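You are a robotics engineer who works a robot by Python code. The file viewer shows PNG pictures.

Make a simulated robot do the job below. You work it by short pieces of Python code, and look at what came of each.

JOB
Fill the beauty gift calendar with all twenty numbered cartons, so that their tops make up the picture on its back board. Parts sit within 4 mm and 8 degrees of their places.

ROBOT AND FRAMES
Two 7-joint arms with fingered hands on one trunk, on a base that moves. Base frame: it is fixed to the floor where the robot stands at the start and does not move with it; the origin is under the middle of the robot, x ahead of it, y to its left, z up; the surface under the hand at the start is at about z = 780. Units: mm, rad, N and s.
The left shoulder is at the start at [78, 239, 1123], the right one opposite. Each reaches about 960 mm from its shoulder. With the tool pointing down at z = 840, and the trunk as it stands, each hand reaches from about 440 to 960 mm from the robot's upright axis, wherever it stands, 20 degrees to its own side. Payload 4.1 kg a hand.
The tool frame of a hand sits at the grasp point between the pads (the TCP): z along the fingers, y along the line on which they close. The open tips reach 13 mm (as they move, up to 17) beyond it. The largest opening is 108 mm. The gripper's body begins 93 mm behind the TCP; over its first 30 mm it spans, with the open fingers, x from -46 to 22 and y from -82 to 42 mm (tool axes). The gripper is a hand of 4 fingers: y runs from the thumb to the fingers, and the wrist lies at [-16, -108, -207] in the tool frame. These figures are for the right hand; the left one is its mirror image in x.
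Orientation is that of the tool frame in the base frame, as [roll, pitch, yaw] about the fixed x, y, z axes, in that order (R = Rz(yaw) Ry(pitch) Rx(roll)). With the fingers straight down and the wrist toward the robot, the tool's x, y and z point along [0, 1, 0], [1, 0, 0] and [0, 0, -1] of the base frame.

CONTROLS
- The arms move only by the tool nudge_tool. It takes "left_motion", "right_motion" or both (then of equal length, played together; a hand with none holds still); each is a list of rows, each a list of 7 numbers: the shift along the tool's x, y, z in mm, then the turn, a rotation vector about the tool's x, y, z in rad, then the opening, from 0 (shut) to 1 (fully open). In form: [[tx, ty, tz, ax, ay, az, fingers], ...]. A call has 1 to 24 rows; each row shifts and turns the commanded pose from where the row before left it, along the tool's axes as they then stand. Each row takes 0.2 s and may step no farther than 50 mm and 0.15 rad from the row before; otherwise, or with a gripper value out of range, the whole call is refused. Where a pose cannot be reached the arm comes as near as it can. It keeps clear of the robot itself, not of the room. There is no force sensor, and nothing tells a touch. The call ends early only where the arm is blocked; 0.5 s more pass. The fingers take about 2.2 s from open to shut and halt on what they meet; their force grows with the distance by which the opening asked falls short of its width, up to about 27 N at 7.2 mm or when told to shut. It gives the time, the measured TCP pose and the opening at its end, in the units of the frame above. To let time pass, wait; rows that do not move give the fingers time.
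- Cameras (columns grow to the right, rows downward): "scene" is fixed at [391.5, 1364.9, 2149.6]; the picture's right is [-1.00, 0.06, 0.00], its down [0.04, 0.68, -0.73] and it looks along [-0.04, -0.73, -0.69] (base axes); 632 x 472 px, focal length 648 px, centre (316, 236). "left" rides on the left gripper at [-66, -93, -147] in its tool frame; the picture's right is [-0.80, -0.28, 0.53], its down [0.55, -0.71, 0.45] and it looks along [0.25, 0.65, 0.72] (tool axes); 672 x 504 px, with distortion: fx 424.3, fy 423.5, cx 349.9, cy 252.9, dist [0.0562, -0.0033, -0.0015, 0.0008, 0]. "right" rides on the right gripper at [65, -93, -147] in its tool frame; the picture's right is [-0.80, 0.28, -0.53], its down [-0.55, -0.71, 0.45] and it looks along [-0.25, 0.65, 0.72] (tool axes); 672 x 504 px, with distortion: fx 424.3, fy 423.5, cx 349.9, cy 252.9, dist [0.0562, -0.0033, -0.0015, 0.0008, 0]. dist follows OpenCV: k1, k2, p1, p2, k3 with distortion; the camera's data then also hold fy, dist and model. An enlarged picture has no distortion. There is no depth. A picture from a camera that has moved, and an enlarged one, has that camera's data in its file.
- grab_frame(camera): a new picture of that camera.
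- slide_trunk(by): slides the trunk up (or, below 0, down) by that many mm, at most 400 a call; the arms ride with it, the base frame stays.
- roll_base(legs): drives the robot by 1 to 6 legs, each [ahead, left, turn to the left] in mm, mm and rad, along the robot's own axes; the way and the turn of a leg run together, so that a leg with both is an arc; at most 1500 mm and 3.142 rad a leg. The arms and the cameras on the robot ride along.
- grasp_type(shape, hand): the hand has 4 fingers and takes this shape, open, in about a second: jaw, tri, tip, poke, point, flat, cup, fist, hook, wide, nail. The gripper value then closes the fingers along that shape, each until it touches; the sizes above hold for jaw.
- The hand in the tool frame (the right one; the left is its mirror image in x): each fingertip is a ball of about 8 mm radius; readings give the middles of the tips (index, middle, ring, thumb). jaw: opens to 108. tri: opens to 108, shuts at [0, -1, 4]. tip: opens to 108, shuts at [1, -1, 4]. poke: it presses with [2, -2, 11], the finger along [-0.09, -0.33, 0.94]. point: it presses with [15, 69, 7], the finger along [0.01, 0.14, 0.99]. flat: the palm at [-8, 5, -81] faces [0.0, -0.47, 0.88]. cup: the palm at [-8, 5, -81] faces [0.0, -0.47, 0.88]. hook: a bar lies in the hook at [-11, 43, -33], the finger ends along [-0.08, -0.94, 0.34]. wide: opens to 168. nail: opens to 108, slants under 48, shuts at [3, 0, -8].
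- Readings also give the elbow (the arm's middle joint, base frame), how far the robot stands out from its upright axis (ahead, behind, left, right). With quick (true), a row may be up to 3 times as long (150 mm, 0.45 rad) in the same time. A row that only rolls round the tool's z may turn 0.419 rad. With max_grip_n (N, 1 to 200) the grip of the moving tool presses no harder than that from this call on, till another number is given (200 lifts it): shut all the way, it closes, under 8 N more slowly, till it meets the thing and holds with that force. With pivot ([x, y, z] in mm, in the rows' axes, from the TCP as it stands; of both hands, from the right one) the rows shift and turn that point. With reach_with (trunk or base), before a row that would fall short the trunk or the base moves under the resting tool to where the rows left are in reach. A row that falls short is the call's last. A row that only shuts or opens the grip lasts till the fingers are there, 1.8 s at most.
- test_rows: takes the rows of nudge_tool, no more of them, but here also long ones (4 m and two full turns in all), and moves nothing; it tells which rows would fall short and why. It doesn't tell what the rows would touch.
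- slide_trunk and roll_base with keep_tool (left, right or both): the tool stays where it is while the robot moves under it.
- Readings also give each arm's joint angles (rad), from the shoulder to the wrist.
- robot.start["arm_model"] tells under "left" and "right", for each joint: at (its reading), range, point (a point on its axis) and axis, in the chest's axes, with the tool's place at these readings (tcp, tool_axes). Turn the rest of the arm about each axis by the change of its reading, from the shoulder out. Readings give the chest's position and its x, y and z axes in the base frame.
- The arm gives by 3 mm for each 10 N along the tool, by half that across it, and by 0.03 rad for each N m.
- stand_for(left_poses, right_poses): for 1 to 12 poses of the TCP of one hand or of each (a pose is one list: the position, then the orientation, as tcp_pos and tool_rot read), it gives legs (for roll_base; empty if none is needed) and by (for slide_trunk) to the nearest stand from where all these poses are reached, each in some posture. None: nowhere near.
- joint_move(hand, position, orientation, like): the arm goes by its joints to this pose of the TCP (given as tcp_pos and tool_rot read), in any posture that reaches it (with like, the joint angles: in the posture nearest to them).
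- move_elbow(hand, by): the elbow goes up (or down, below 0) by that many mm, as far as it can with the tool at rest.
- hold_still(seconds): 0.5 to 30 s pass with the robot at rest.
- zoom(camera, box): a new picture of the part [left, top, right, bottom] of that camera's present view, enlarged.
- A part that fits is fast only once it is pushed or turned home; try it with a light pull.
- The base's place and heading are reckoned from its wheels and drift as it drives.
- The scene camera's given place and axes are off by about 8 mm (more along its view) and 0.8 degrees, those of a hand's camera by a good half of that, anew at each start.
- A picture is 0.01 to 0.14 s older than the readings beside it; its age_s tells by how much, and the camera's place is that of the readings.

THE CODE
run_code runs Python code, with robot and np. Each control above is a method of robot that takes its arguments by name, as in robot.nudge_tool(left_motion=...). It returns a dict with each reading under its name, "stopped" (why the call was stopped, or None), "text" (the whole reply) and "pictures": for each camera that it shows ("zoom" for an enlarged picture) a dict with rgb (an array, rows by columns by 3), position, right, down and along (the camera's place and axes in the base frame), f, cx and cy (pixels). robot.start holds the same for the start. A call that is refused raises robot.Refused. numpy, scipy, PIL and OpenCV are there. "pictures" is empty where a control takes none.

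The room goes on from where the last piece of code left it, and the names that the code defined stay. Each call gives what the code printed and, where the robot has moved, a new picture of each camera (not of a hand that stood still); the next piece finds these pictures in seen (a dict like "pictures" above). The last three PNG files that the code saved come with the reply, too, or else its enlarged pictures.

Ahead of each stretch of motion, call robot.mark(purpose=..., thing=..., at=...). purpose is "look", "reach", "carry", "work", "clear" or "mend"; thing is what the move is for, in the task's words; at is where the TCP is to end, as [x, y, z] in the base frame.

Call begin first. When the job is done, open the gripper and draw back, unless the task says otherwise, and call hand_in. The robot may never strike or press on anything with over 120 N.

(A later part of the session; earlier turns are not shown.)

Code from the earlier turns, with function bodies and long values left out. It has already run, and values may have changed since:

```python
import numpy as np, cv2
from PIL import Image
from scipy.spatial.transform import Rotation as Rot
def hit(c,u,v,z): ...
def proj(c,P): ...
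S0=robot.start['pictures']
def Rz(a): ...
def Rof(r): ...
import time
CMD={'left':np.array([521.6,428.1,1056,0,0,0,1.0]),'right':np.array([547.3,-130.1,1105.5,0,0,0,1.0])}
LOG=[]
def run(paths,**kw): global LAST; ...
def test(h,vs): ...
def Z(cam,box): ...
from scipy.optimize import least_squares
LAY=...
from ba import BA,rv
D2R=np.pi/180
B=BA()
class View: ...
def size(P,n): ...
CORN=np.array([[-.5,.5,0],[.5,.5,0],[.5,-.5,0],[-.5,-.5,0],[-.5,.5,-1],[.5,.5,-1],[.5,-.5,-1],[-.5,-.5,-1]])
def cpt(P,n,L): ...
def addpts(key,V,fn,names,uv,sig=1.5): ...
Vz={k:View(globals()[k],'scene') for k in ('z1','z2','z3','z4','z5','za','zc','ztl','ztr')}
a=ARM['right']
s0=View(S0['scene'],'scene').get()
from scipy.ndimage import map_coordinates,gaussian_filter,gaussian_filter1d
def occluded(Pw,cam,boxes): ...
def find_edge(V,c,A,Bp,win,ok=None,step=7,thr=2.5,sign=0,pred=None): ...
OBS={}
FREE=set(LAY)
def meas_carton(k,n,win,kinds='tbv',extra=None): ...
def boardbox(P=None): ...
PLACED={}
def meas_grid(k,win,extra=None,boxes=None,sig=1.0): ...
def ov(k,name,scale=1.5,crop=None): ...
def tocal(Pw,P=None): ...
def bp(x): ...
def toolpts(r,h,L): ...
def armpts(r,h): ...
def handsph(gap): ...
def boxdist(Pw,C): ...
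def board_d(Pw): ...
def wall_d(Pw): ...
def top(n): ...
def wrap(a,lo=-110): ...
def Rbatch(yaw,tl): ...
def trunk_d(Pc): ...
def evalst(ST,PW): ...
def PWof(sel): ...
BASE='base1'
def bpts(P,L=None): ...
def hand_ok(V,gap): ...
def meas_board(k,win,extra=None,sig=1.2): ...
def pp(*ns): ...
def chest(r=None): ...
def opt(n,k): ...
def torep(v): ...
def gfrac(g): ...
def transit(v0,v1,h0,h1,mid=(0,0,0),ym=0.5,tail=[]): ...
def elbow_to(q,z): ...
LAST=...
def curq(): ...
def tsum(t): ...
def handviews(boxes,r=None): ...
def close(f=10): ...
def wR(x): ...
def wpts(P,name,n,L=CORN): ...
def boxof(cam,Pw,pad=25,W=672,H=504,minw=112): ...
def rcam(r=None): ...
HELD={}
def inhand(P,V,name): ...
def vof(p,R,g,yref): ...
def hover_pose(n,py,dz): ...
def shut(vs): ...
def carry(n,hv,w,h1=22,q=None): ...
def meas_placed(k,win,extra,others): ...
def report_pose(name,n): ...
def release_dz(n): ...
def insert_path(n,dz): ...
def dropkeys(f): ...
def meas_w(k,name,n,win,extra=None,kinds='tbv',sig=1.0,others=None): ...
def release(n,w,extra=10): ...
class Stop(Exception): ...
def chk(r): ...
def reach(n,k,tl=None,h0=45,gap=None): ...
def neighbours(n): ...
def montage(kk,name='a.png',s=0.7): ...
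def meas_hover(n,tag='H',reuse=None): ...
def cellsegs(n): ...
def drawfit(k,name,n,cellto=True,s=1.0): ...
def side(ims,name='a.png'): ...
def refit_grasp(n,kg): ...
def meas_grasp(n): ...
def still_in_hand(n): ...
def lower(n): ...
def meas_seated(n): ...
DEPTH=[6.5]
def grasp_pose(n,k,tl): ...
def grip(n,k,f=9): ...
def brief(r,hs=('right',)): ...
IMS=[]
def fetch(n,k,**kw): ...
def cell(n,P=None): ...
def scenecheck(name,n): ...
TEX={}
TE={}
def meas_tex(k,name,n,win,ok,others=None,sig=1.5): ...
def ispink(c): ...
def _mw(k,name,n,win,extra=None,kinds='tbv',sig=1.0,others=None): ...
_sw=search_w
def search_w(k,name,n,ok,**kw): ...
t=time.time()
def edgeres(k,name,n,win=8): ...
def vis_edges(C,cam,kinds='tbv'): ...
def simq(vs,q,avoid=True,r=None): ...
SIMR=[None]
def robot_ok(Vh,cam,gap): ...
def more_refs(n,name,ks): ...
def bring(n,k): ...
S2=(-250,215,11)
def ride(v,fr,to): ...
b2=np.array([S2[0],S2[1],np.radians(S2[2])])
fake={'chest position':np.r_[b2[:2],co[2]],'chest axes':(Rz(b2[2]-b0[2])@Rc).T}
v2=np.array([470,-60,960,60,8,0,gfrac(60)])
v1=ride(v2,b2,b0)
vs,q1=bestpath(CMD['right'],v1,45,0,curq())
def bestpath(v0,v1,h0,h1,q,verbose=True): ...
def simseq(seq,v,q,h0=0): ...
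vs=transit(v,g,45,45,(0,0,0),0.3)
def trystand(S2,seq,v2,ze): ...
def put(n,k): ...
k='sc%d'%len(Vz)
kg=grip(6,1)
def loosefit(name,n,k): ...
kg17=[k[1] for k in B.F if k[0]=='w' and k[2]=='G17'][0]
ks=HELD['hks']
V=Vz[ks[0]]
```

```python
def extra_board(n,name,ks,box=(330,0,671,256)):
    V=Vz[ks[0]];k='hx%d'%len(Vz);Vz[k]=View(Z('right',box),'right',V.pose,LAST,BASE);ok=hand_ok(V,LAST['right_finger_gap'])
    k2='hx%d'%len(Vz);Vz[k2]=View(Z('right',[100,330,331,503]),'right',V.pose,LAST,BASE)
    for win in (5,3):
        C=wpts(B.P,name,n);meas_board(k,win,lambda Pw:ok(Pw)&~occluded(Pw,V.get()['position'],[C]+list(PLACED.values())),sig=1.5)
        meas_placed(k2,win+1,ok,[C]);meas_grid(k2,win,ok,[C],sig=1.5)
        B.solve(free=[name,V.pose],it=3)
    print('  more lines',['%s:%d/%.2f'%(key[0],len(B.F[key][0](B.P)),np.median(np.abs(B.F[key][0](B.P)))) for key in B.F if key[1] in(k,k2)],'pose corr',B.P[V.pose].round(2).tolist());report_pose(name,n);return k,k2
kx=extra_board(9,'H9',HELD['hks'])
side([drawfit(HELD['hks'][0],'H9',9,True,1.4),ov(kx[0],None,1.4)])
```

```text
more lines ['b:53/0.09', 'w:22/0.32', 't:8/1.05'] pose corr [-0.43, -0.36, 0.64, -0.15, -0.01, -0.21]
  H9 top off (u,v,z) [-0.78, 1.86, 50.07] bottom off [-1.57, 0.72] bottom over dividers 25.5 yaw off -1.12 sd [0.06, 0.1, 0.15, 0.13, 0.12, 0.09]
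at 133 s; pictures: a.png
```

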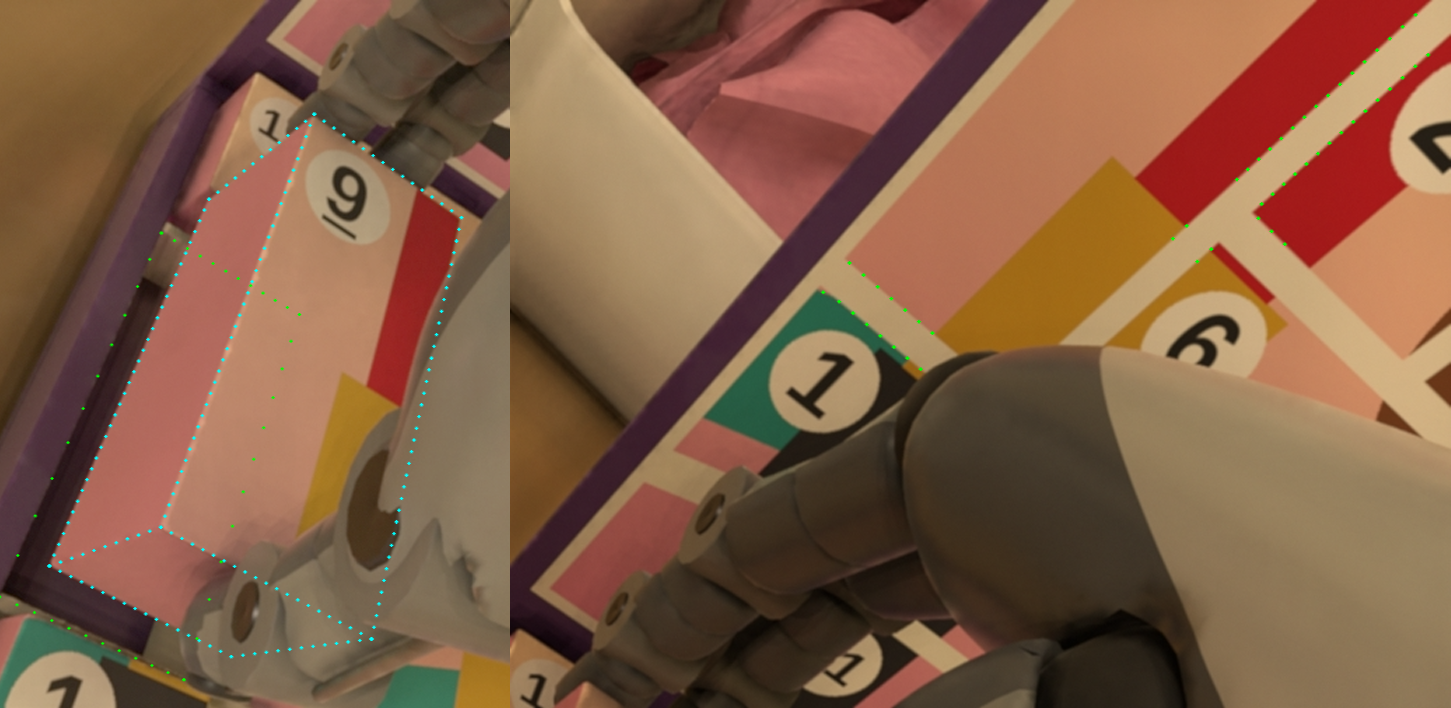

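```python
def remeasure(n):
    name='J%d'%n;Vh,hn=HELD['HV'],HELD['hname'];t0,R0_=inhand(B.P,Vh,hn);cam=rcam();gap=LAST['right_finger_gap'];dropkeys(lambda k:name in k)
    def setw(V):
        p,R=V.tool();Rw=R@R0_;yaw=np.degrees(np.arctan2(Rw[1,0],Rw[0,0]));B.add(name,np.r_[p+R@t0,(Rot.from_matrix(Rw@rv([0,0,-yaw*D2R])).as_rotvec()/D2R)[:2],yaw],[8]*6)
    setw(View(cam,'right','ptmp',LAST,BASE))
    ks,pn=handviews([boxof(cam,wpts(B.P,name,n),45),[0,90,420,405],[40,188,460,503],[100,0,560,345],[380,300,650,503],[330,0,671,256]]);V=Vz[ks[0]];ok=hand_ok(V,gap)
    for win in (8,4,2.5):
        C=wpts(B.P,name,n)
        for k in ks[1:3]+ks[4:5]:meas_grid(k,win,ok,[C],sig=1.2 if win<8 else 2.5);meas_placed(k,win+0.5,ok,[C])
        for k in (ks[3],ks[5]):meas_board(k,win,lambda Pw:ok(Pw)&~occluded(Pw,V.get()['position'],[C]+list(PLACED.values())),sig=2)
        B.solve(free=[pn],it=3);setw(V)
    def link(P):
        ta,Ra=inhand(P,Vh,hn);tb,Rb=inhand(P,V,name)
        return np.r_[(tb-ta)/[0.5,1.0,0.3],cv2.Rodrigues(Rb@Ra.T)[0].ravel()/D2R/0.3]
    B.F[('link',name)]=(link,[name,hn,pn,Vh.pose])
    for win in (10,5):meas_tex(ks[0],name,n,win,ok);B.solve(free=[name],it=3,c=5)
    for win in (4,3):meas_w(ks[0],name,n,win,ok,sig=1.2);B.solve(free=[name,pn],it=3,c=3)
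    print('  again: pose corr',B.P[pn].round(2).tolist(),'slip',(link(B.P)*[.5,1,.3,.3,.3,.3]).round(1).tolist(),'med %.2f'%np.median(np.abs(B.F[('w',ks[0],name)][0](B.P))))
    HELD.update(HV=V,hname=name,hks=ks);report_pose(name,n);return ks
def lower(n):
    vs=insert_path(n,24.6+4.0);r=run({'right':vs});chk(r);remeasure(n)
    off=(tocal(wpts(B.P,HELD['hname'],n,[0,0,-1]))-tocal(cell(n)))[0]
    if np.abs(off[:2]).max()>4:raise Stop('off %s'%off)
    dz=release_dz(n);vs=insert_path(n,dz);print('release %.1f over the seat'%dz)
    r=run({'right':vs});chk(r);return still_in_hand(n)
put(9,1);side(IMS)
```

```text
right [257.0, 285.8, 858.9] err [-0.   2.1  1.3] gap 82.6 q [1.35, 0.5, -1.62, 2.05, 0.98, -0.69, 0.41] elbow z 1146.8 t 135.2 
  again: pose corr [-1.29, -0.13, -1.3, 0.04, -0.1, -0.36] slip [-0.2, 0.3, -3.0, 1.1, 0.1, 0.5] med 0.44
  J9 top off (u,v,z) [-0.6, -1.53, 29.94] bottom off [-0.41, -2.41] bottom over dividers 5.3 yaw off -0.40 sd [0.11, 0.26, 0.39, 0.22, 0.15, 0.12]
release 18.3 over the seat
  right [257.1, 287.9, 846.4] err [0.1 2.5 0.4] gap 82.0 q [1.32, 0.49, -1.62, 2.03, 0.96, -0.66, 0.39] elbow z 1133.4 t 136.3 
  edge shift in the hand, mm [1.27, 0.82, -1.74]
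  right [257.3, 285.3, 844.3] err [ 0.3 -0.1 -1.7] gap 96.3 q [1.32, 0.49, -1.62, 2.03, 0.96, -0.66, 0.39] elbow z 1134.7 t 137.4 
tips [[9.7, 52.7, 4.3], [-9.3, 53.0, 4.5], [-27.2, -3.8, -70.9], [-7.1, -56.4, 3.2]]
    [S9 edges 1.26 print match 0.95]
seated 9 search 1.26 free fit: pts 74 med 0.47 tilt [-1.3  0.3] z off 2.2
  held to the floor: med 0.55
  S9 top off (u,v,z) [-0.03, -0.18, 0.33] bottom off [-0.05, -0.23] bottom over dividers -24.3 yaw off 0.33 sd [0.12, 0.22, 0.24, 0.13, 0.13, 0.14]
at 137 s; pictures: scene, right, a.png
```

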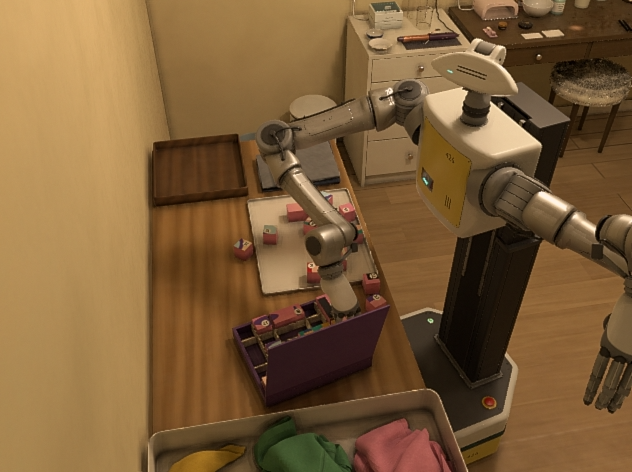

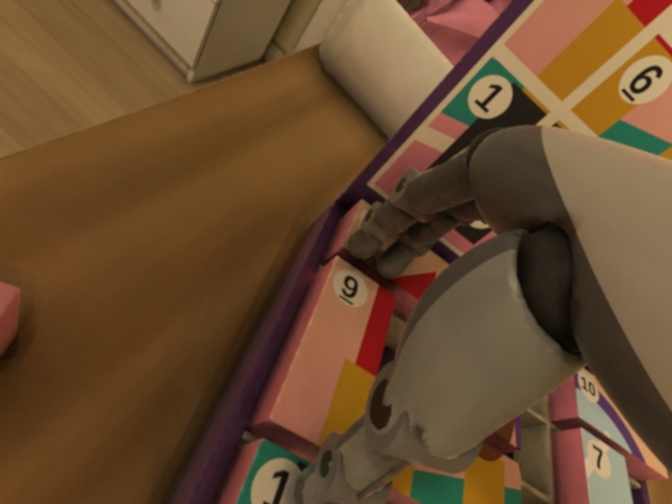

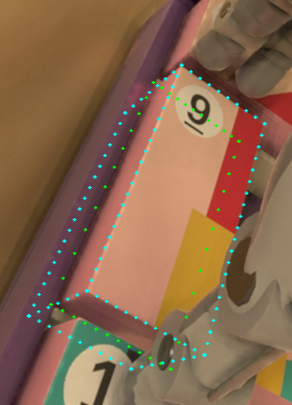

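```python
def recut(n):
    best=None
    for k in ('s1','s2','s3','s4','s5','s7'):
        c=Vz[k].get();uv=proj(c,cpt(B.P,n,CORN[:4]));m=min(uv.min(),632-uv[:,0].max(),472-uv[:,1].max())
        if m>2 and (best is None or m>best[0]):best=(m,k)
    k=best[1];V=Vz[k];c=V.get();C=cpt(B.P,n,CORN);x=np.r_[top(n),0,0,B.P['c%d'%n][2]];obs=[(i,(i+1)%4,find_edge(V,c,C[i],C[(i+1)%4],2.2,None,step=4)) for i in range(4)]
    def f(d):
        P={'x':x+[d[0],d[1],0,0,0,d[2]],'dims':B.P['dims']};L=CORN*np.r_[1+d[3:5]/size(B.P,n)[:2],1];uv=proj(c,wpts(P,'x',n,L));r=[d[3:5]*W_]
        for i,j,U in obs:
            if len(U):e=(uv[j]-uv[i])/np.linalg.norm(uv[j]-uv[i]);r.append((U-uv[i])@[-e[1],e[0]])
        return np.concatenate(r)
    W_=0.01;s0=least_squares(f,np.zeros(5),loss='soft_l1',f_scale=0.3).x
    P={'x':x+[s0[0],s0[1],0,0,0,s0[2]],'dims':B.P['dims']};uv=proj(c,wpts(P,'x',n,CORN[:4]));w,h=(size(B.P,n)[:2]*3).round().astype(int)
    TEX[n]=cv2.warpPerspective(np.ascontiguousarray(V.c['rgb']),cv2.getPerspectiveTransform(np.float32(uv-0.5),np.float32([[0,0],[w,0],[w,h],[0,h]])-0.5),(w,h),flags=cv2.INTER_CUBIC)
    return s0
def mkTE(n):
    T=TEX[n];tx=np.sqrt(T.astype(np.float32)+10)*20;gx=gaussian_filter(tx,(1.3,1.3,0),order=(0,1,0));gy=gaussian_filter(tx,(1.3,1.3,0),order=(1,0,0))
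    xx,yy,xy=(gx*gx).sum(2),(gy*gy).sum(2),(gx*gy).sum(2);th=0.5*np.arctan2(2*xy,xx-yy);mag=np.sqrt(0.5*(xx+yy+np.hypot(xx-yy,2*xy)))
    Y,X=np.mgrid[:T.shape[0],:T.shape[1]];nx,ny=np.cos(th),np.sin(th)
    m1=map_coordinates(mag,[Y+ny,X+nx],order=1);m0=map_coordinates(mag,[Y-ny,X-nx],order=1)
    g=(mag>5)&(mag>=m1)&(mag>m0)&(X>6)&(Y>6)&(X<T.shape[1]-7)&(Y<T.shape[0]-7)
    s=0.5*(m0-m1)/(m0-2*mag+m1-1e-9);px=(X+s*nx+0.5)[g];py=(Y+s*ny+0.5)[g];col=(gx*nx[...,None]+gy*ny[...,None])[g];col/=np.linalg.norm(col,axis=1)[:,None]
    keep=[]
    for i in np.argsort(-mag[g]):
        if all((px[i]-px[j])**2+(py[i]-py[j])**2>7.5**2 for j in keep):keep.append(i)
    keep=np.array(keep);h_,w_=T.shape[:2]
    TE[n]=(np.c_[px/w_-0.5,0.5-py/h_,0*px][keep],np.c_[nx[g],-ny[g],0*px][keep],col[keep])
for n in sorted(LAY):
    try:print(n,recut(n).round(2).tolist(),end='; ');mkTE(n)
    except Exception as e:print(n,'keep',end='; ')
# test on the pictures of cartons 17, 6, 9 after release
for m in (17,6,9):
    nm='S%d'%m;kk=[k[1] for k in B.F if k[0]=='w' and k[2]==nm and k[1].endswith('_0')][0];x=B.P[nm].copy()
    for win in (4,3):meas_w(kk,nm,m,win,hand_ok(Vz[kk],47 if m!=9 else 95),kinds='t',sig=1.2)
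    for keys in ([('w',kk,nm)],[('t',kk,nm)],[('w',kk,nm),('t',kk,nm)]):
        B.P[nm][:]=x;B.solve(free=[nm],keys=keys,it=4);print('\n',m,[k[0] for k in keys],'z off %.1f'%(B.P[nm][2]-cell(m)[2]),B.P[nm][3:5],end='')
    B.P[nm][:]=x
```

```text
1 [-0.01, 0.25, 0.08, -0.13, -1.07]; 2 [0.07, -0.02, 0.08, -0.04, 0.14]; 3 [0.15, 0.11, -0.28, 0.05, 0.53]; 4 [-0.01, 0.57, 0.19, -0.03, -0.3]; 5 [-0.17, -0.13, -0.11, 0.21, -0.66]; 6 [0.0, -0.03, 0.27, -0.12, 0.12]; 7 [-0.05, 0.01, -0.01, 0.0, -0.03]; 8 [-0.18, 0.12, -0.02, -0.19, 0.11]; 9 [-0.02, -0.17, 0.09, 0.13, 0.35]; 10 [0.01, 0.05, 0.18, -0.01, 0.15]; 11 [0.17, -0.02, 0.39, -0.23, 0.3]; 12 [-0.2, 0.05, 0.31, -0.05, -0.48]; 13 [-0.0, -0.04, -0.17, 0.45, 0.11]; 14 [0.18, 0.19, -0.47, 0.02, -0.16]; 15 [-0.12, -0.06, 1.2, 0.03, -0.31]; 16 [0.04, -0.03, -0.17, 0.09, 0.1]; 17 [-0.14, -0.04, 1.07, -0.04, -0.34]; 18 [-0.02, 0.09, 0.11, 0.18, -0.0]; 19 [-0.15, -0.26, 0.25, -0.05, 0.19]; 20 [0.03, 0.05, -0.06, 0.03, 0.13]; 
 17 ['w'] z off 1.3 [-0.3 -0.6]
 17 ['t'] z off -0.3 [ 0.2 -0. ]
 17 ['w', 't'] z off 2.1 [-0.9 -0.9]
 6 ['w'] z off -0.1 [-0.3  0.1]
 6 ['t'] z off 0.4 [-0.1  0.1]
 6 ['w', 't'] z off 2.1 [-1.2 -0.6]
 9 ['w'] z off -0.2 [-0.   0.1]
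 9 ['t'] z off 0.5 [-0.5 -0.1]
 9 ['w', 't'] z off 1.6 [-1.1  0.6]
at 137 s; pictures: none, as the robot has not moved
```

```python
_mt=meas_tex
def meas_tex(k,name,n,win,ok,others=None,sig=1.5):
    _mt(k,name,n,win,ok,others,sig);key=('t',k,name)
    if key not in B.F:return
    f,ns=B.F[key];cl=dict(zip(f.__code__.co_freevars,[c.cell_contents for c in f.__closure__]));N_=cl['ng'];c=Vz[k].get()
    ppm=c['f']/np.linalg.norm(B.P[name][:3]-c['position']);lam=(sig/(0.25*ppm))**2
    M=np.linalg.solve(N_.T@N_+lam*np.eye(2),N_.T)
    def g(P):
        r=f(P);t=M@r;return np.r_[r-N_@t,np.sqrt(lam)*t]
    B.F[key]=(g,ns)
# renew the older print observations with the new prints
for key in [k for k in B.F if k[0]=='t']:
    _,k,name=key;m=int(name[1:]);V=Vz[k]
    if name[0]!='S' or V.cam=='scene':del B.F[key];continue
    U=OBS[key];c=V.get()
    meas_tex(k,name,m,3,lambda Pw:np.linalg.norm(proj(c,Pw)[:,None]-U[None],axis=2).min(1)<9,sig=1.8)
def quad(key):
    f,ns=B.F[key];B.F[key]=(lambda P:np.repeat(f(P)/4,16),ns)
dropkeys(lambda k:'J9' in k)
for key in [k for k in B.F if k[0]=='seat']:quad(key)
t=time.time();B.solve(it=3);print(time.time()-t)
for m in PLACED:PLACED[m]=wpts(B.P,'S%d'%m,m);report_pose('S%d'%m,m)
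pp('right','dims','zt','calz','base1')
def remeasure(n):
    name='J%d'%n;Vh,hn=HELD['HV'],HELD['hname'];t0,R0_=inhand(B.P,Vh,hn);cam=rcam();gap=LAST['right_finger_gap'];dropkeys(lambda k:name in k)
    def setw(V):
        p,R=V.tool();Rw=R@R0_;yaw=np.degrees(np.arctan2(Rw[1,0],Rw[0,0]));B.add(name,np.r_[p+R@t0,(Rot.from_matrix(Rw@rv([0,0,-yaw*D2R])).as_rotvec()/D2R)[:2],yaw],[8]*6)
    setw(View(cam,'right','ptmp',LAST,BASE))
    ks,pn=handviews([boxof(cam,wpts(B.P,name,n),45),[0,90,420,405],[40,188,460,503],[100,0,560,345],[380,300,650,503],[330,0,671,256]]);V=Vz[ks[0]];ok=hand_ok(V,gap)
    for win in (8,4,2.5):
        C=wpts(B.P,name,n)
        for k in ks[1:3]+ks[4:5]:meas_grid(k,win,ok,[C],sig=1.2 if win<8 else 2.5);meas_placed(k,win+0.5,ok,[C])
        for k in (ks[3],ks[5]):meas_board(k,win,lambda Pw:ok(Pw)&~occluded(Pw,V.get()['position'],[C]+list(PLACED.values())),sig=2)
        B.solve(free=[pn],it=3);setw(V)
    SG=np.array([0.5,1.0,0.25,0.25,0.25,0.3])
    def link(P):
        ta,Ra=inhand(P,Vh,hn);tb,Rb=inhand(P,V,name)
        return np.r_[tb-ta,cv2.Rodrigues(Rb@Ra.T)[0].ravel()/D2R]/SG
    B.F[('link',name)]=(link,[name,hn,pn,Vh.pose]);quad(('link',name))
    for win in (11,5):_mt(ks[0],name,n,win,ok);B.solve(free=[name],it=3,c=5)
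    for win in (4,3):meas_w(ks[0],name,n,win,ok,sig=1.5);B.solve(free=[name,pn],it=3,c=3)
    print('  again: pose corr',B.P[pn].round(2).tolist(),'slip',(link(B.P)*SG).round(1).tolist(),'med %.2f'%np.median(np.abs(B.F[('w',ks[0],name)][0](B.P))))
    HELD.update(HV=V,hname=name,hks=ks);report_pose(name,n);return ks
_sw0=_sw
def search_w(k,name,n,ok,**kw):
    sc=_sw0(k,name,n,ok,**kw)
    B.F.pop(('w',k,name),None);pr=B.prior[name];B.prior[name]=(B.P[name].copy(),np.array([1.5,1.5,1.0,1.5,1.5,2]))
    for win in (8,5):_mt(k,name,n,win,ok);B.solve(free=[name],it=3)
    B.prior[name]=pr;return sc
IMS.clear();DEPTH[0]=5.0;fetch(16,0)
```

```text
Traceback (most recent call last):
  File "code73", line 14, in <module>
    _,k,name=key;m=int(name[1:]);V=Vz[k]
    ^^^^^^^^
ValueError: too many values to unpack (expected 3)
at 137 s; pictures: none, as the robot has not moved
```

```python
for key in [k for k in B.F if isinstance(k,tuple) and k[0]=='t']:
    _,k,name=key;m=int(name[1:]);V=Vz[k]
    if name[0]!='S' or V.cam=='scene':del B.F[key];continue
    U=OBS[key];c=V.get()
    meas_tex(k,name,m,3,lambda Pw:np.linalg.norm(proj(c,Pw)[:,None]-U[None],axis=2).min(1)<9,sig=1.8)
def quad(key):
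    f,ns=B.F[key];B.F[key]=(lambda P:np.repeat(f(P)/4,16),ns)
dropkeys(lambda k:'J9' in k)
for key in [k for k in B.F if k[0]=='seat']:quad(key)
t=time.time();B.solve(it=3);print(time.time()-t)
for m in PLACED:PLACED[m]=wpts(B.P,'S%d'%m,m);report_pose('S%d'%m,m)
pp('right','dims','zt','calz','base1')
def remeasure(n):
    name='J%d'%n;Vh,hn=HELD['HV'],HELD['hname'];t0,R0_=inhand(B.P,Vh,hn);cam=rcam();gap=LAST['right_finger_gap'];dropkeys(lambda k:name in k)
    def setw(V):
        p,R=V.tool();Rw=R@R0_;yaw=np.degrees(np.arctan2(Rw[1,0],Rw[0,0]));B.add(name,np.r_[p+R@t0,(Rot.from_matrix(Rw@rv([0,0,-yaw*D2R])).as_rotvec()/D2R)[:2],yaw],[8]*6)
    setw(View(cam,'right','ptmp',LAST,BASE))
    ks,pn=handviews([boxof(cam,wpts(B.P,name,n),45),[0,90,420,405],[40,188,460,503],[100,0,560,345],[380,300,650,503],[330,0,671,256]]);V=Vz[ks[0]];ok=hand_ok(V,gap)
    for win in (8,4,2.5):
        C=wpts(B.P,name,n)
        for k in ks[1:3]+ks[4:5]:meas_grid(k,win,ok,[C],sig=1.2 if win<8 else 2.5);meas_placed(k,win+0.5,ok,[C])
        for k in (ks[3],ks[5]):meas_board(k,win,lambda Pw:ok(Pw)&~occluded(Pw,V.get()['position'],[C]+list(PLACED.values())),sig=2)
        B.solve(free=[pn],it=3);setw(V)
    SG=np.array([0.5,1.0,0.25,0.25,0.25,0.3])
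    def link(P):
        ta,Ra=inhand(P,Vh,hn);tb,Rb=inhand(P,V,name)
        return np.r_[tb-ta,cv2.Rodrigues(Rb@Ra.T)[0].ravel()/D2R]/SG
    B.F[('link',name)]=(link,[name,hn,pn,Vh.pose]);quad(('link',name))
    for win in (11,5):_mt(ks[0],name,n,win,ok);B.solve(free=[name],it=3,c=5)
    for win in (4,3):meas_w(ks[0],name,n,win,ok,sig=1.5);B.solve(free=[name,pn],it=3,c=3)
    print('  again: pose corr',B.P[pn].round(2).tolist(),'slip',(link(B.P)*SG).round(1).tolist(),'med %.2f'%np.median(np.abs(B.F[('w',ks[0],name)][0](B.P))))
    HELD.update(HV=V,hname=name,hks=ks);report_pose(name,n);return ks
def search_w(k,name,n,ok,**kw):
    sc=_sw(k,name,n,ok,**kw)
    B.F.pop(('w',k,name),None);pr=B.prior[name];B.prior[name]=(B.P[name].copy(),np.array([1.5,1.5,1.0,1.5,1.5,2]))
    for win in (8,5):_mt(k,name,n,win,ok);B.solve(free=[name],it=3)
    B.prior[name]=pr;return sc
def report_pose(name,n):
    c0=tocal(cell(n))[0];T=tocal(wpts(B.P,name,n,[[0,0,0],[0,0,-1]]))
    print('  %s top off'%name,(T[0]-c0).round(1).tolist(),'bottom off',(T[1]-c0)[:2].round(1).tolist(),'over dividers %.1f'%T[1][2],'yaw off %.1f'%((B.P[name][5]-B.P['cal'][2]+180)%360-180))
IMS.clear();DEPTH[0]=5.0;fetch(16,0)
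```

```text
6.679044961929321
  S7 top off (u,v,z) [0.73, -0.74, -0.05] bottom off [0.79, -0.68] bottom over dividers -24.6 yaw off 0.54 sd [0.4, 0.37, 0.4, 0.09, 0.11, 0.12]
  S10 top off (u,v,z) [-0.81, -0.88, 0.03] bottom off [-0.8, -0.8] bottom over dividers -24.6 yaw off 0.11 sd [0.47, 0.4, 0.41, 0.13, 0.1, 0.13]
  S19 top off (u,v,z) [-0.26, 1.28, 0.06] bottom off [-0.28, 1.4] bottom over dividers -24.5 yaw off 0.23 sd [0.42, 0.45, 0.4, 0.1, 0.08, 0.12]
  S8 top off (u,v,z) [-0.74, -0.86, -0.1] bottom off [-0.75, -0.79] bottom over dividers -24.7 yaw off 0.64 sd [0.33, 0.34, 0.4, 0.09, 0.08, 0.09]
  S3 top off (u,v,z) [0.09, 0.77, 0.0] bottom off [0.07, 0.81] bottom over dividers -24.6 yaw off 1.19 sd [0.41, 0.43, 0.42, 0.13, 0.14, 0.16]
  S1 top off (u,v,z) [-0.19, 0.26, -0.22] bottom off [-0.23, 0.38] bottom over dividers -24.8 yaw off 0.70 sd [0.34, 0.39, 0.42, 0.12, 0.14, 0.11]
  S17 top off (u,v,z) [1.5, 0.09, -0.1] bottom off [1.61, 0.15] bottom over dividers -24.7 yaw off -0.15 sd [0.35, 0.35, 0.4, 0.11, 0.13, 0.17]
  S6 top off (u,v,z) [0.92, 0.22, -0.12] bottom off [0.91, 0.17] bottom over dividers -24.7 yaw off 0.47 sd [0.36, 0.41, 0.46, 0.13, 0.14, 0.17]
  S9 top off (u,v,z) [-0.08, -0.39, 0.03] bottom off [-0.08, -0.38] bottom over dividers -24.6 yaw off 0.57 sd [0.39, 0.46, 0.45, 0.13, 0.14, 0.17]
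right [-2.28, -0.67, 3.22, -0.25, 0.2, 0.21] [0.28, 0.28, 0.34, 0.05, 0.04, 0.05]
dims [45.95, 6.23, 43.75] [0.05, 0.02, 0.06]
zt [781.41, 783.19] [0.42, 0.64]
calz [32.93, 3.02, 4.0] [0.14, 0.01, 2.0]
base1 [1.83, 0.86, 0.27] [0.29, 0.73, 0.06]
  rows 14 score 0.00 margin 0.28 board 37 wall 197 trunk 211 elbow z 1135 bend 0.35 ((0, 0, 0), 0.5) [1.1, 1.29, -1.6, 1.93, 1.39, -0.35, 0.34]
  right [531.0, -60.9, 822.5] err [1.3 2.8 0.8] gap 59.5 q [1.09, 1.3, -1.59, 1.94, 1.36, -0.35, 0.37] elbow z 1194.5 t 140.8 
  right [531.1, -60.6, 822.8] err [1.4 3.1 1.1] gap 37.5 q [1.09, 1.3, -1.59, 1.94, 1.36, -0.35, 0.37] elbow z 1194.5 t 142.3 
tips [[9.4, 24.1, 4.3], [-9.1, 23.7, 4.1], [-26.9, -7.0, -60.4], [-2.0, -28.9, 2.4]]
    [G16 edges 1.03 print match 0.96]
grasp 16 search 1.03 top centre in tool [ 1.  -2.6 -2. ] moved [-0.3  1.   0.2] tilt [-0.  -0.1] pts 87 med 0.11 tips below top [4.3 8.5 5.2]
  rows 15 score 0.00 margin 0.36 board 19 wall 197 trunk 242 elbow z 1091 bend 0.35 ((0, 0, 0), 0.5) [1.28, 0.17, -1.46, 1.63, 0.56, -1.34, 1.9]
every row is in reach
  right [365.7, 401.9, 876.4] err [-0.8 -1.5 -3.2] gap 34.3 q [1.26, 0.17, -1.44, 1.64, 0.53, -1.37, 1.89] elbow z 1083.3 t 145.8 
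tips [[9.9, 22.8, 5.0], [-9.9, 24.2, 4.1], [-26.7, -5.3, -71.2], [-1.6, -28.0, 3.0]]
    [H16 edges 0.90 print match 0.90]
hover 16 search 0.90 b:311/0.14 t:7/0.70 w:93/0.30 t:46/0.15 pose corr [-1.12, -0.15, -0.12, -0.1, -0.11, -0.01] slip [-0.2, 2.5, -0.5, 1.3, -0.4, -0.2]
  H16 top off [0.1, -1.1, 45.4] bottom off [-0.6, -1.7] over dividers 20.8 yaw off 0.6
  with scene [] pose corr [-1.16, -0.16, -0.13, -0.1, -0.1, -0.01]
  H16 top off [0.0, -1.1, 45.4] bottom off [-0.6, -1.7] over dividers 20.8 yaw off 0.6
at 146 s; pictures: scene, right, a.png
```

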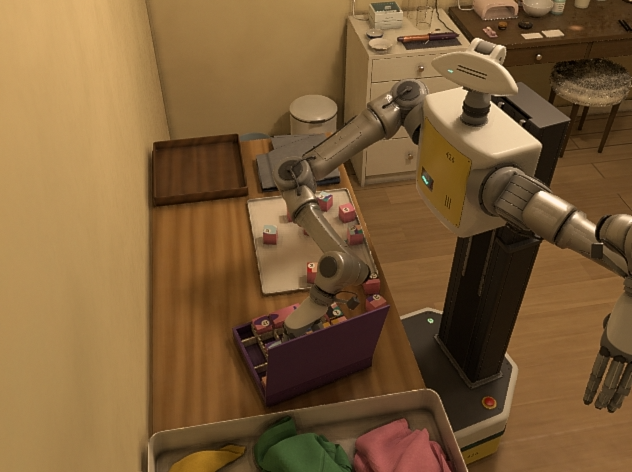

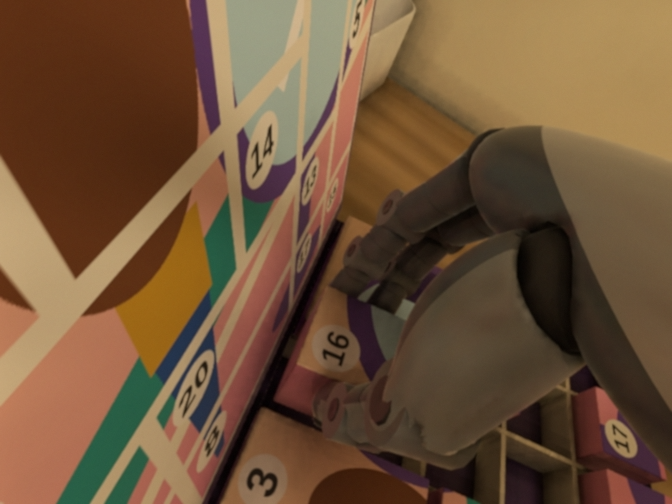

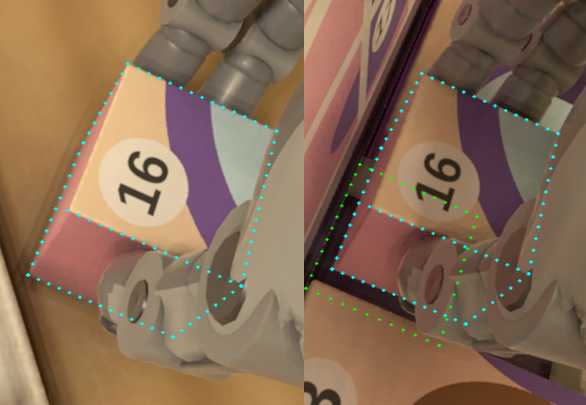

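```python
put(16,0);side(IMS)
co,Rc=chest();b0=np.array(LAST['robot x, y, heading'])
opt(15,1)['tl']=-12
SEQ3=[(14,1),(11,1),(18,0),(15,1),(13,1),(2,0),(12,1),(5,0),(4,1),(20,1)]
for S in ((-230,270,5),(-245,240,8),(-255,215,12),(-280,230,16)):
    for ze in (1120,):trystand(S,SEQ3,np.array([400,-150,950,0,0,0,0.55]),ze)
```

```text
right [365.9, 404.8, 862.7] err [-0.2  0.3 -0.2] gap 34.2 q [1.23, 0.16, -1.46, 1.62, 0.48, -1.35, 1.91] elbow z 1071.5 t 146.9 
  again: pose corr [-1.26, 0.15, -1.05, -0.03, -0.04, 0.03] slip [-0.3, -1.5, 0.0, -0.2, -0.4, -0.4] med 0.45
  J16 top off [-0.3, 1.5, 30.7] bottom off [-0.2, 1.3] over dividers 6.1 yaw off 0.4
release 17.4 over the seat
  right [365.9, 403.1, 850.5] err [-1.  -0.1  0.9] gap 34.5 q [1.21, 0.16, -1.48, 1.61, 0.45, -1.34, 1.92] elbow z 1064.5 t 148.0 
  edge shift in the hand, mm [-0.4, 0.52, 0.14, -0.51]
  right [365.9, 403.0, 850.7] err [-1.  -0.2  1.1] gap 47.2 q [1.21, 0.16, -1.48, 1.61, 0.45, -1.34, 1.92] elbow z 1064.5 t 149.5 
tips [[10.2, 30.9, 4.0], [-8.5, 31.4, 4.4], [-27.1, -7.2, -60.7], [-2.7, -32.3, 2.4]]
    [S16 edges 1.29 print match 0.96]
seated 16 search 1.29 free fit: pts 44 med 0.10 tilt [-0.  0.] z off 0.2
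  held to the floor: med 0.10
  S16 top off [-1.0, 0.4, 0.0] bottom off [-0.9, 0.4] over dividers -24.6 yaw off -0.4
(-230, 270, 5) 1120 True
14/1: m0.19 b1.00 z1062 r31 | 11/1: m0.21 b1.24 z1069 r29 | 18/0: m0.19 b0.95 z1039 r41 | 15/1: m0.17 b0.26 z1088 r38 | 13/1: m0.20 b1.18 z1114 r35 | 2/0: m0.21 b0.82 z1017 r37 | 12/1: m0.23 b0.83 z1105 r36 | 5/0: m0.57 b0.73 z1079 r35 | 4/1: m0.40 b0.52 z1141 r29 | 20/1: m0.35 b0.92 z1137 r26
(-245, 240, 8) 1120 True
14/1: m0.17 b1.03 z1065 r31 | 11/1: m0.21 b1.23 z1063 r29 | 18/0: m0.19 b0.98 z1040 r41 | 15/1: m0.15 b0.33 z1093 r38 | 13/1: m0.21 b1.17 z1116 r35 | 2/0: m0.22 b0.84 z1017 r37 | 12/1: m0.26 b0.85 z1103 r36 | 5/0: m0.58 b0.74 z1077 r35 | 4/1: m0.39 b0.48 z1135 r29 | 20/1: m0.36 b0.92 z1132 r26
(-255, 215, 12) 1120 True
14/1: m0.21 b0.73 z1057 r32 | 11/1: m0.20 b1.25 z1052 r29 | 18/0: m0.19 b1.04 z1030 r41 | 15/1: m0.15 b-0.97 z1146 r43 | 13/1: m0.59 b-1.36 z1160 r37 | 2/0: m0.04 b-1.47 z1317 r38 | 12/1: m0.16 b-0.69 z1248 r39 | 5/0: m0.05 b-1.13 z1278 r37 | 4/1: m0.08 b0.19 z1254 r30 | 20/1: m0.45 b0.55 z1224 r26
(-280, 230, 16) 1120 True
14/1: m0.21 b0.99 z1059 r31 | 11/1: m0.21 b1.25 z1066 r29 | 18/0: m0.20 b1.02 z1029 r41 | 15/1: m0.18 b-0.94 z1172 r41 | 13/1: m0.31 b-1.20 z1190 r40 | 2/0: m0.09 b-1.38 z1302 r38 | 12/1: m0.16 b0.19 z1192 r36 | 5/0: m0.25 b0.28 z1184 r35 | 4/1: m0.27 b0.33 z1250 r30 | 20/1: m0.44 b0.60 z1222 r26
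at 150 s; pictures: scene, right, a.png
```

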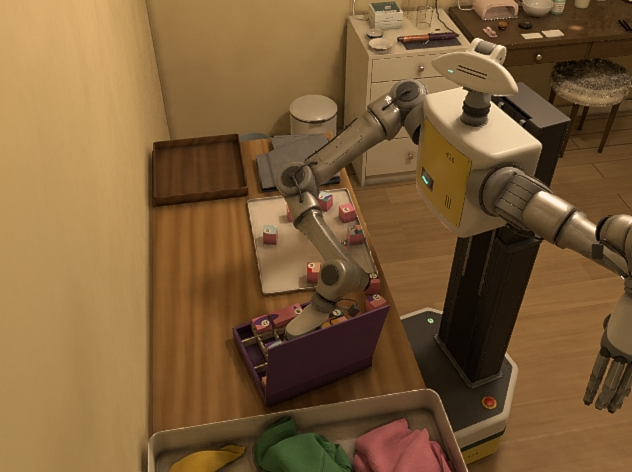

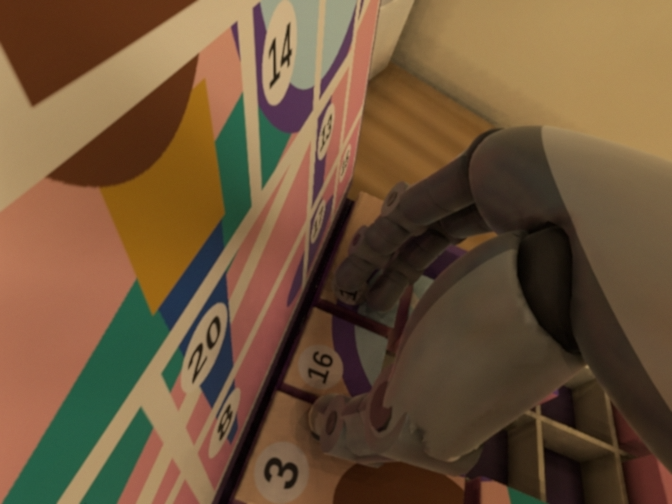

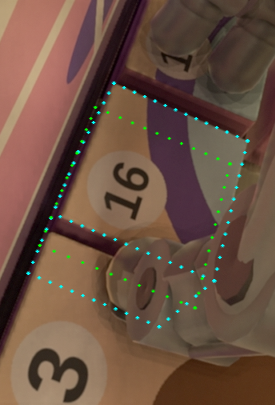

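```python
def logat(t):
    r=[r for c,r in LOG if abs(r['clock']-t)<0.15][0];return View(r['pictures']['right'],'right','ptmp',r,BASE).get()
c=logat(52.2);print('rug',[hit(c,u,w,10)[:2] for u,w in ((370,70),(470,15),(520,80),(410,165),(372,120))],'white thing',hit(c,395,38,0)[:2],'black',hit(c,460,258,0)[:2],hit(c,262,42,100)[:2])
c=logat(97.6);print('drawers',[hit(c,u,w,0)[:2] for u,w in ((165,94),(265,136))],'black',hit(c,30,36,0)[:2],hit(c,108,14,0)[:2])
s0=View(S0['scene'],'scene').get();print('base outline',[hit(s0,u,w,250)[:2] for u,w in ((432,308),(518,365),(508,412),(465,440))])
S2=(-238,255,6.5);b2=np.array([S2[0],S2[1],np.radians(S2[2])])
v2=np.array([330,-200,930,-15,0,0,gfrac(60)]);v1=ride(v2,b2,b0);print(v1)
vs,q1=bestpath(CMD['right'],v1,45,0,curq());print(tsum(test('right',vs)),Rc@a.fk(q1)[2][3]+co)
fake={'chest position':np.r_[b2[:2],co[2]],'chest axes':(Rz(b2[2]-b0[2])@Rc).T}
SIMR[0]=fake;simseq(SEQ3,v2,q1);SIMR[0]=None
```

```text
Traceback (most recent call last):
  File "code76", line 4, in <module>
    c=logat(52.2);print('rug',[hit(c,u,w,10)[:2] for u,w in ((370,70),(470,15),(520,80),(410,165),(372,120))],'white thing',hit(c,395,38,0)[:2],'black',hit(c,460,258,0)[:2],hit(c,262,42,100)[:2])
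  File "code76", line 3, in logat
    r=[r for c,r in LOG if abs(r['clock']-t)<0.15][0];return View(r['pictures']['right'],'right','ptmp',r,BASE).get()
                                                                  ~~~~~~~~~~~~~^^^^^^^^^
KeyError: 'right'
at 150 s; pictures: none, as the robot has not moved
```

```python
def natcam(name):
    k=[k[1] for k in B.F if k[0]=='w' and k[2]==name and k[1].endswith('_0')][0];c=Vz[k].get();c.update({q:S0['right'][q] for q in ('f','fy','cx','cy','dist')});return c
c=natcam('H19');print('rug',[hit(c,u,w,10)[:2] for u,w in ((370,70),(470,15),(520,80),(410,165),(372,120))],'white thing',hit(c,395,38,0)[:2],'black',hit(c,460,258,0)[:2],hit(c,262,42,250)[:2])
c=natcam('H1');print('drawers',[hit(c,u,w,0)[:2] for u,w in ((165,94),(265,136))],'black',hit(c,30,36,0)[:2],hit(c,108,14,0)[:2])
s0=View(S0['scene'],'scene').get();print('base outline',[hit(s0,u,w,250)[:2] for u,w in ((432,308),(518,365),(508,412),(465,440))])
S2=(-238,255,6.5);b2=np.array([S2[0],S2[1],np.radians(S2[2])])
v2=np.array([330,-200,930,-15,0,0,gfrac(60)]);v1=ride(v2,b2,b0);print(v1)
vs,q1=bestpath(CMD['right'],v1,45,0,curq());print(tsum(test('right',vs)),Rc@a.fk(q1)[2][3]+co)
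fake={'chest position':np.r_[b2[:2],co[2]],'chest axes':(Rz(b2[2]-b0[2])@Rc).T}
SIMR[0]=fake;simseq(SEQ3,v2,q1);SIMR[0]=None
```

```text
rug [array([-1731.1,    -5.6]), array([-4164.8,  -291.5]), array([-5474.1,   469.8]), array([-1726.7,   507.9]), array([-1533.1,   220. ])] white thing [-2237.8  -154. ] black [-1872.1  1142.7] [-648.5  -57. ]
drawers [array([-1161.3,  1017.4]), array([-700.9, 1114.7])] black [-1839.    877.1] [-1860.1  1246.7]
base outline [array([-149. , -275.9]), array([-402.4,    9.5]), array([-313.1,  196.1]), array([-145.8,  289.4])]
[ 537.8 -319.   930.    -2.7    0.     0.     0.6]
  rows 20 score 0.01 margin 0.16 board 14 wall 221 trunk 238 elbow z 1063 bend 0.78 ((50, -30, 0), 0.5) [0.72, 1.82, -1.27, 2.21, 0.63, -0.78, 1.56]
every row is in reach [ 197.9 -531.9 1287.8]
14/1: m0.18 b0.62 z1145 r29 | 11/1: m0.27 b0.94 z1161 r29 | 18/0: m0.35 b0.63 z1109 r41 | 15/1: m0.17 b0.33 z1134 r37 | 13/1: m0.34 b1.03 z1142 r35 | 2/0: m0.26 b0.65 z1061 r37 | 12/1: m0.24 b0.67 z1135 r36 | 5/0: m0.52 b0.59 z1113 r35 | 4/1: m0.40 b0.42 z1183 r29 | 20/1: m0.45 b0.78 z1170 r26
at 150 s; pictures: scene
```

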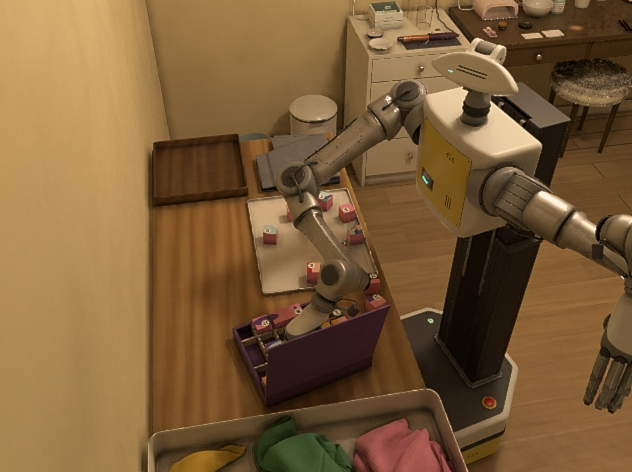

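```python
robot.mark(purpose='reach',thing='carton 14',at=[float(x) for x in top(14)])
r=run({'right':vs});chk(r)
r=robot.roll_base(legs=[[-68,276,-0.22]]);LAST=r
b1=np.array(r['robot x, y, heading']);print(r['stopped'],b1,np.degrees(b1[2]),r['right_tcp_pos'],r['chest position'],np.degrees(np.arctan2(r['chest axes'][0][1],r['chest axes'][0][0])))
CMD['right']=ride(CMD['right'],b0,b1);print(CMD['right'],vof(np.array(r['right_tcp_pos']),Rof(r['right_tool_rot']),0,0))
```

```text
right [539.3, -320.6, 929.5] err [ 1.5 -1.6 -0.5] gap 58.9 q [0.68, 1.82, -1.24, 2.21, 0.62, -0.77, 1.56] elbow z 1288.9 t 154.8 
None [-241.1  248.8    0.1] 6.875493541569878 [330.5, -207.4, 931.0] [-242.6, 248.9, 1203.0] 6.897611038260353
[ 329.9 -202.5  930.   -14.6   -0.    -0.     0.6] [ 330.5 -207.4  931.   -14.6    0.    -0.1    0. ]
at 157 s; pictures: scene, right, left
```

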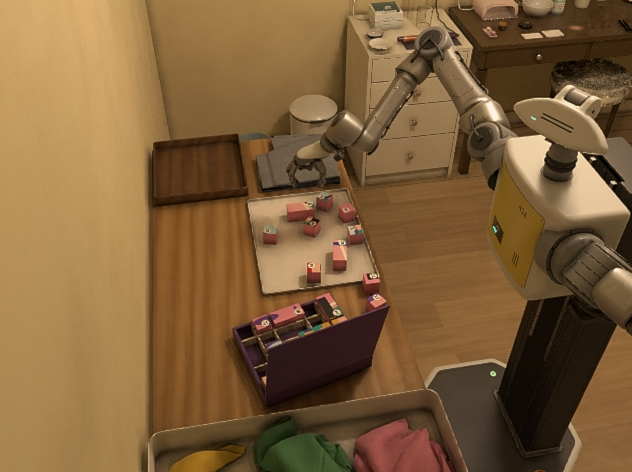

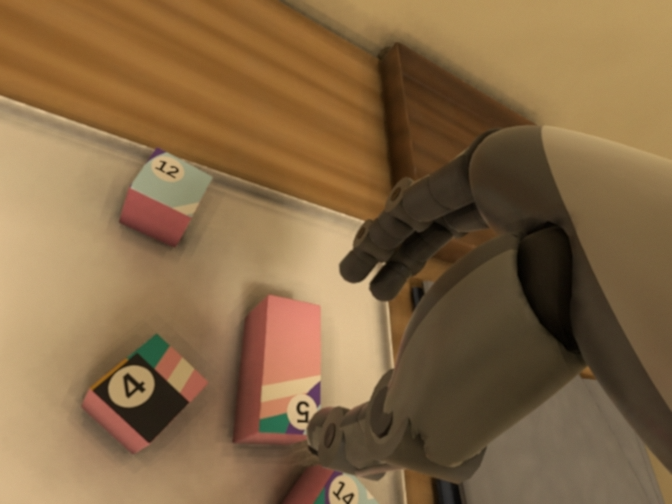

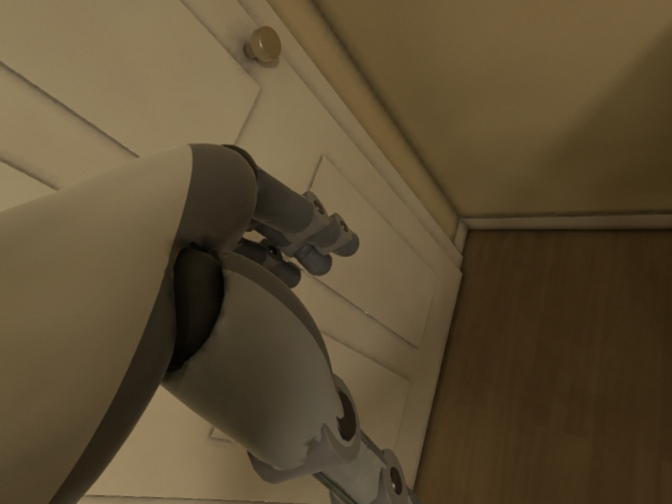

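```python
CMD['right'][:3]=[329.5,-205.8,931]
B.add('base2',B.P['base1'].copy(),[8,8,0.8]);BASE='base2'
ks,pn=handviews([[40,130,340,355],[60,280,358,503]]);V=Vz[ks[0]]
Vn=View(seen['right'],'right',pn,LAST,BASE);Vz['nat2']=Vn
for m,uv in {4:[(91,391),(158,334),(207,382),(148,443)],12:[(158,149),(213,176),(193,217),(130,188)]}.items():
    pr=proj(Vn.get(),cpt(B.P,m,CORN[:4]));uv=np.array(uv,float);o=[np.linalg.norm(uv-p_,axis=1).argmin() for p_ in pr];print(m,uv[o]-pr)
    addpts(('tmp',m),Vn,lambda P,m=m:cpt(P,m,CORN[:4]),['c%d'%m,'dims','zt'],uv[o],1.5)
B.solve(free=['base2',pn],it=5);dropkeys(lambda k:k[0]=='tmp');ok=hand_ok(V,59)
for win in (6,3):
    meas_carton(ks[0],12,win,extra=ok,kinds='tv')
    for m in (4,5):meas_carton(ks[1],m,win,extra=ok,kinds='tv')
    B.solve(free=['base2',pn],it=3)
B.solve(free=['base2',pn,'zt']+['c%d'%m for m in FREE],it=3,keys=[k for k in B.F if k[0] in('e',)]);B.report([k for k in B.F if k[1] in ks]);pp('base2',pn,'zt')
```

```text
4 [[ -0.4  -6.2]
 [ -0.8  -7. ]
 [ -3.3  -8.8]
 [ -3.2 -10.2]]
12 [[-0.5 -5. ]
 [-1.2 -7.8]
 [ 0.7 -7.6]
 [-0.2 -6.4]]
('e', 'h49_0', 12) 77 rms 0.54 max 2.4
('e', 'h49_1', 4) 106 rms 0.37 max 0.9
('e', 'h49_1', 5) 99 rms 0.49 max 2.7
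base2 [-0.63, -0.5, 0.17] [1.54, 1.8, 0.15]
pR49 [-0.04, -0.02, -2.21, 0.15, 0.1, 0.01] [0.99, 0.99, 0.17, 0.08, 0.07, 0.14]
zt [781.42, 783.19] [0.02, 0.05]
at 157 s; pictures: 353_zoom.png, 354_zoom.png
```

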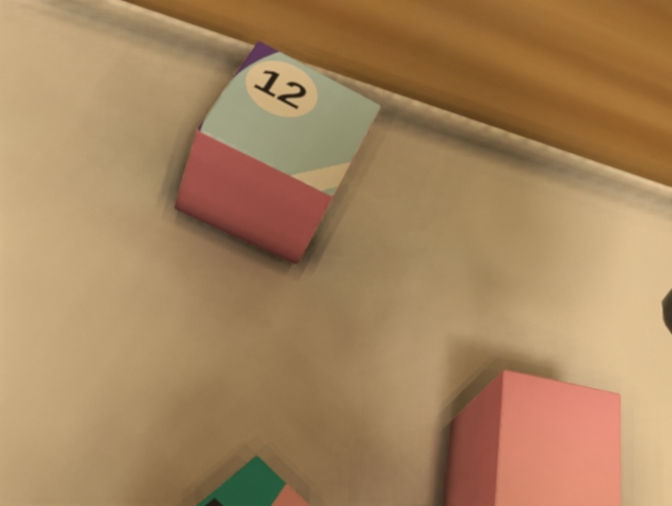

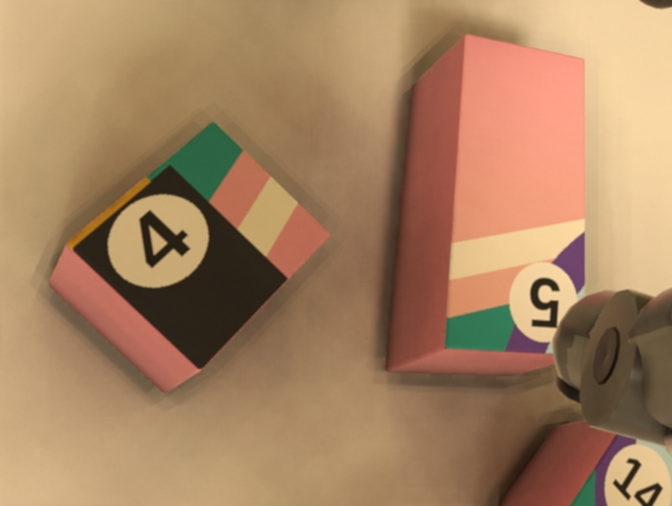

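```python
dropkeys(lambda k:k==('e','h2',6))
B.solve(it=4);pp('base2',pn,'zt','dims','calz','c14','c4')
for m in PLACED:PLACED[m]=wpts(B.P,'S%d'%m,m)
IMS.clear();DEPTH[0]=5.5
reach(14,1,h0=0);kg=grip(14,1);ks=bring(14,1);side([drawfit(kg,'G14',14,False,0.8),drawfit(ks[0],'H14',14,True,0.8)])
```

```text
base2 [-0.48, -1.57, 0.21] [1.66, 2.09, 0.16]
pR49 [-0.04, -0.04, -2.48, 0.16, 0.11, 0.01] [0.99, 0.99, 0.54, 0.08, 0.08, 0.14]
zt [781.51, 782.84] [0.41, 0.67]
dims [45.95, 6.24, 43.75] [0.05, 0.02, 0.06]
calz [32.87, 3.02, 4.0] [0.14, 0.01, 2.0]
c14 [273.44, -271.08, -123.68] [0.69, 0.9, 0.25]
c4 [321.14, -148.97, -30.34] [0.55, 0.8, 0.13]
  rows 5 score 0.03 margin 0.30 board 503 wall 423 trunk 346 elbow z 1252 bend 0.78 ((0, 0, 0), 0.5) [0.47, 1.74, -1.35, 2.1, 0.29, -0.83, 2.07]
  right [274.3, -274.6, 821.2] err [ 1.9 -3.8 -3.1] gap 59.0 q [0.45, 1.75, -1.33, 2.09, 0.27, -0.81, 2.07] elbow z 1254.0 t 158.7 
Traceback (most recent call last):
  File "code80", line 6, in <module>
    reach(14,1,h0=0);kg=grip(14,1);ks=bring(14,1);side([drawfit(kg,'G14',14,False,0.8),drawfit(ks[0],'H14',14,True,0.8)])
                        ~~~~^^^^^^
  File "code47", line 7, in grip
    if np.linalg.norm(e)>5:raise Stop('hand is off %s'%e)
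                           ^^^^^^^^^^^^^^^^^^^^^^^^^^^^^^
Stop: hand is off [ 1.9 -3.8 -3.1]
at 159 s; pictures: scene, right
```

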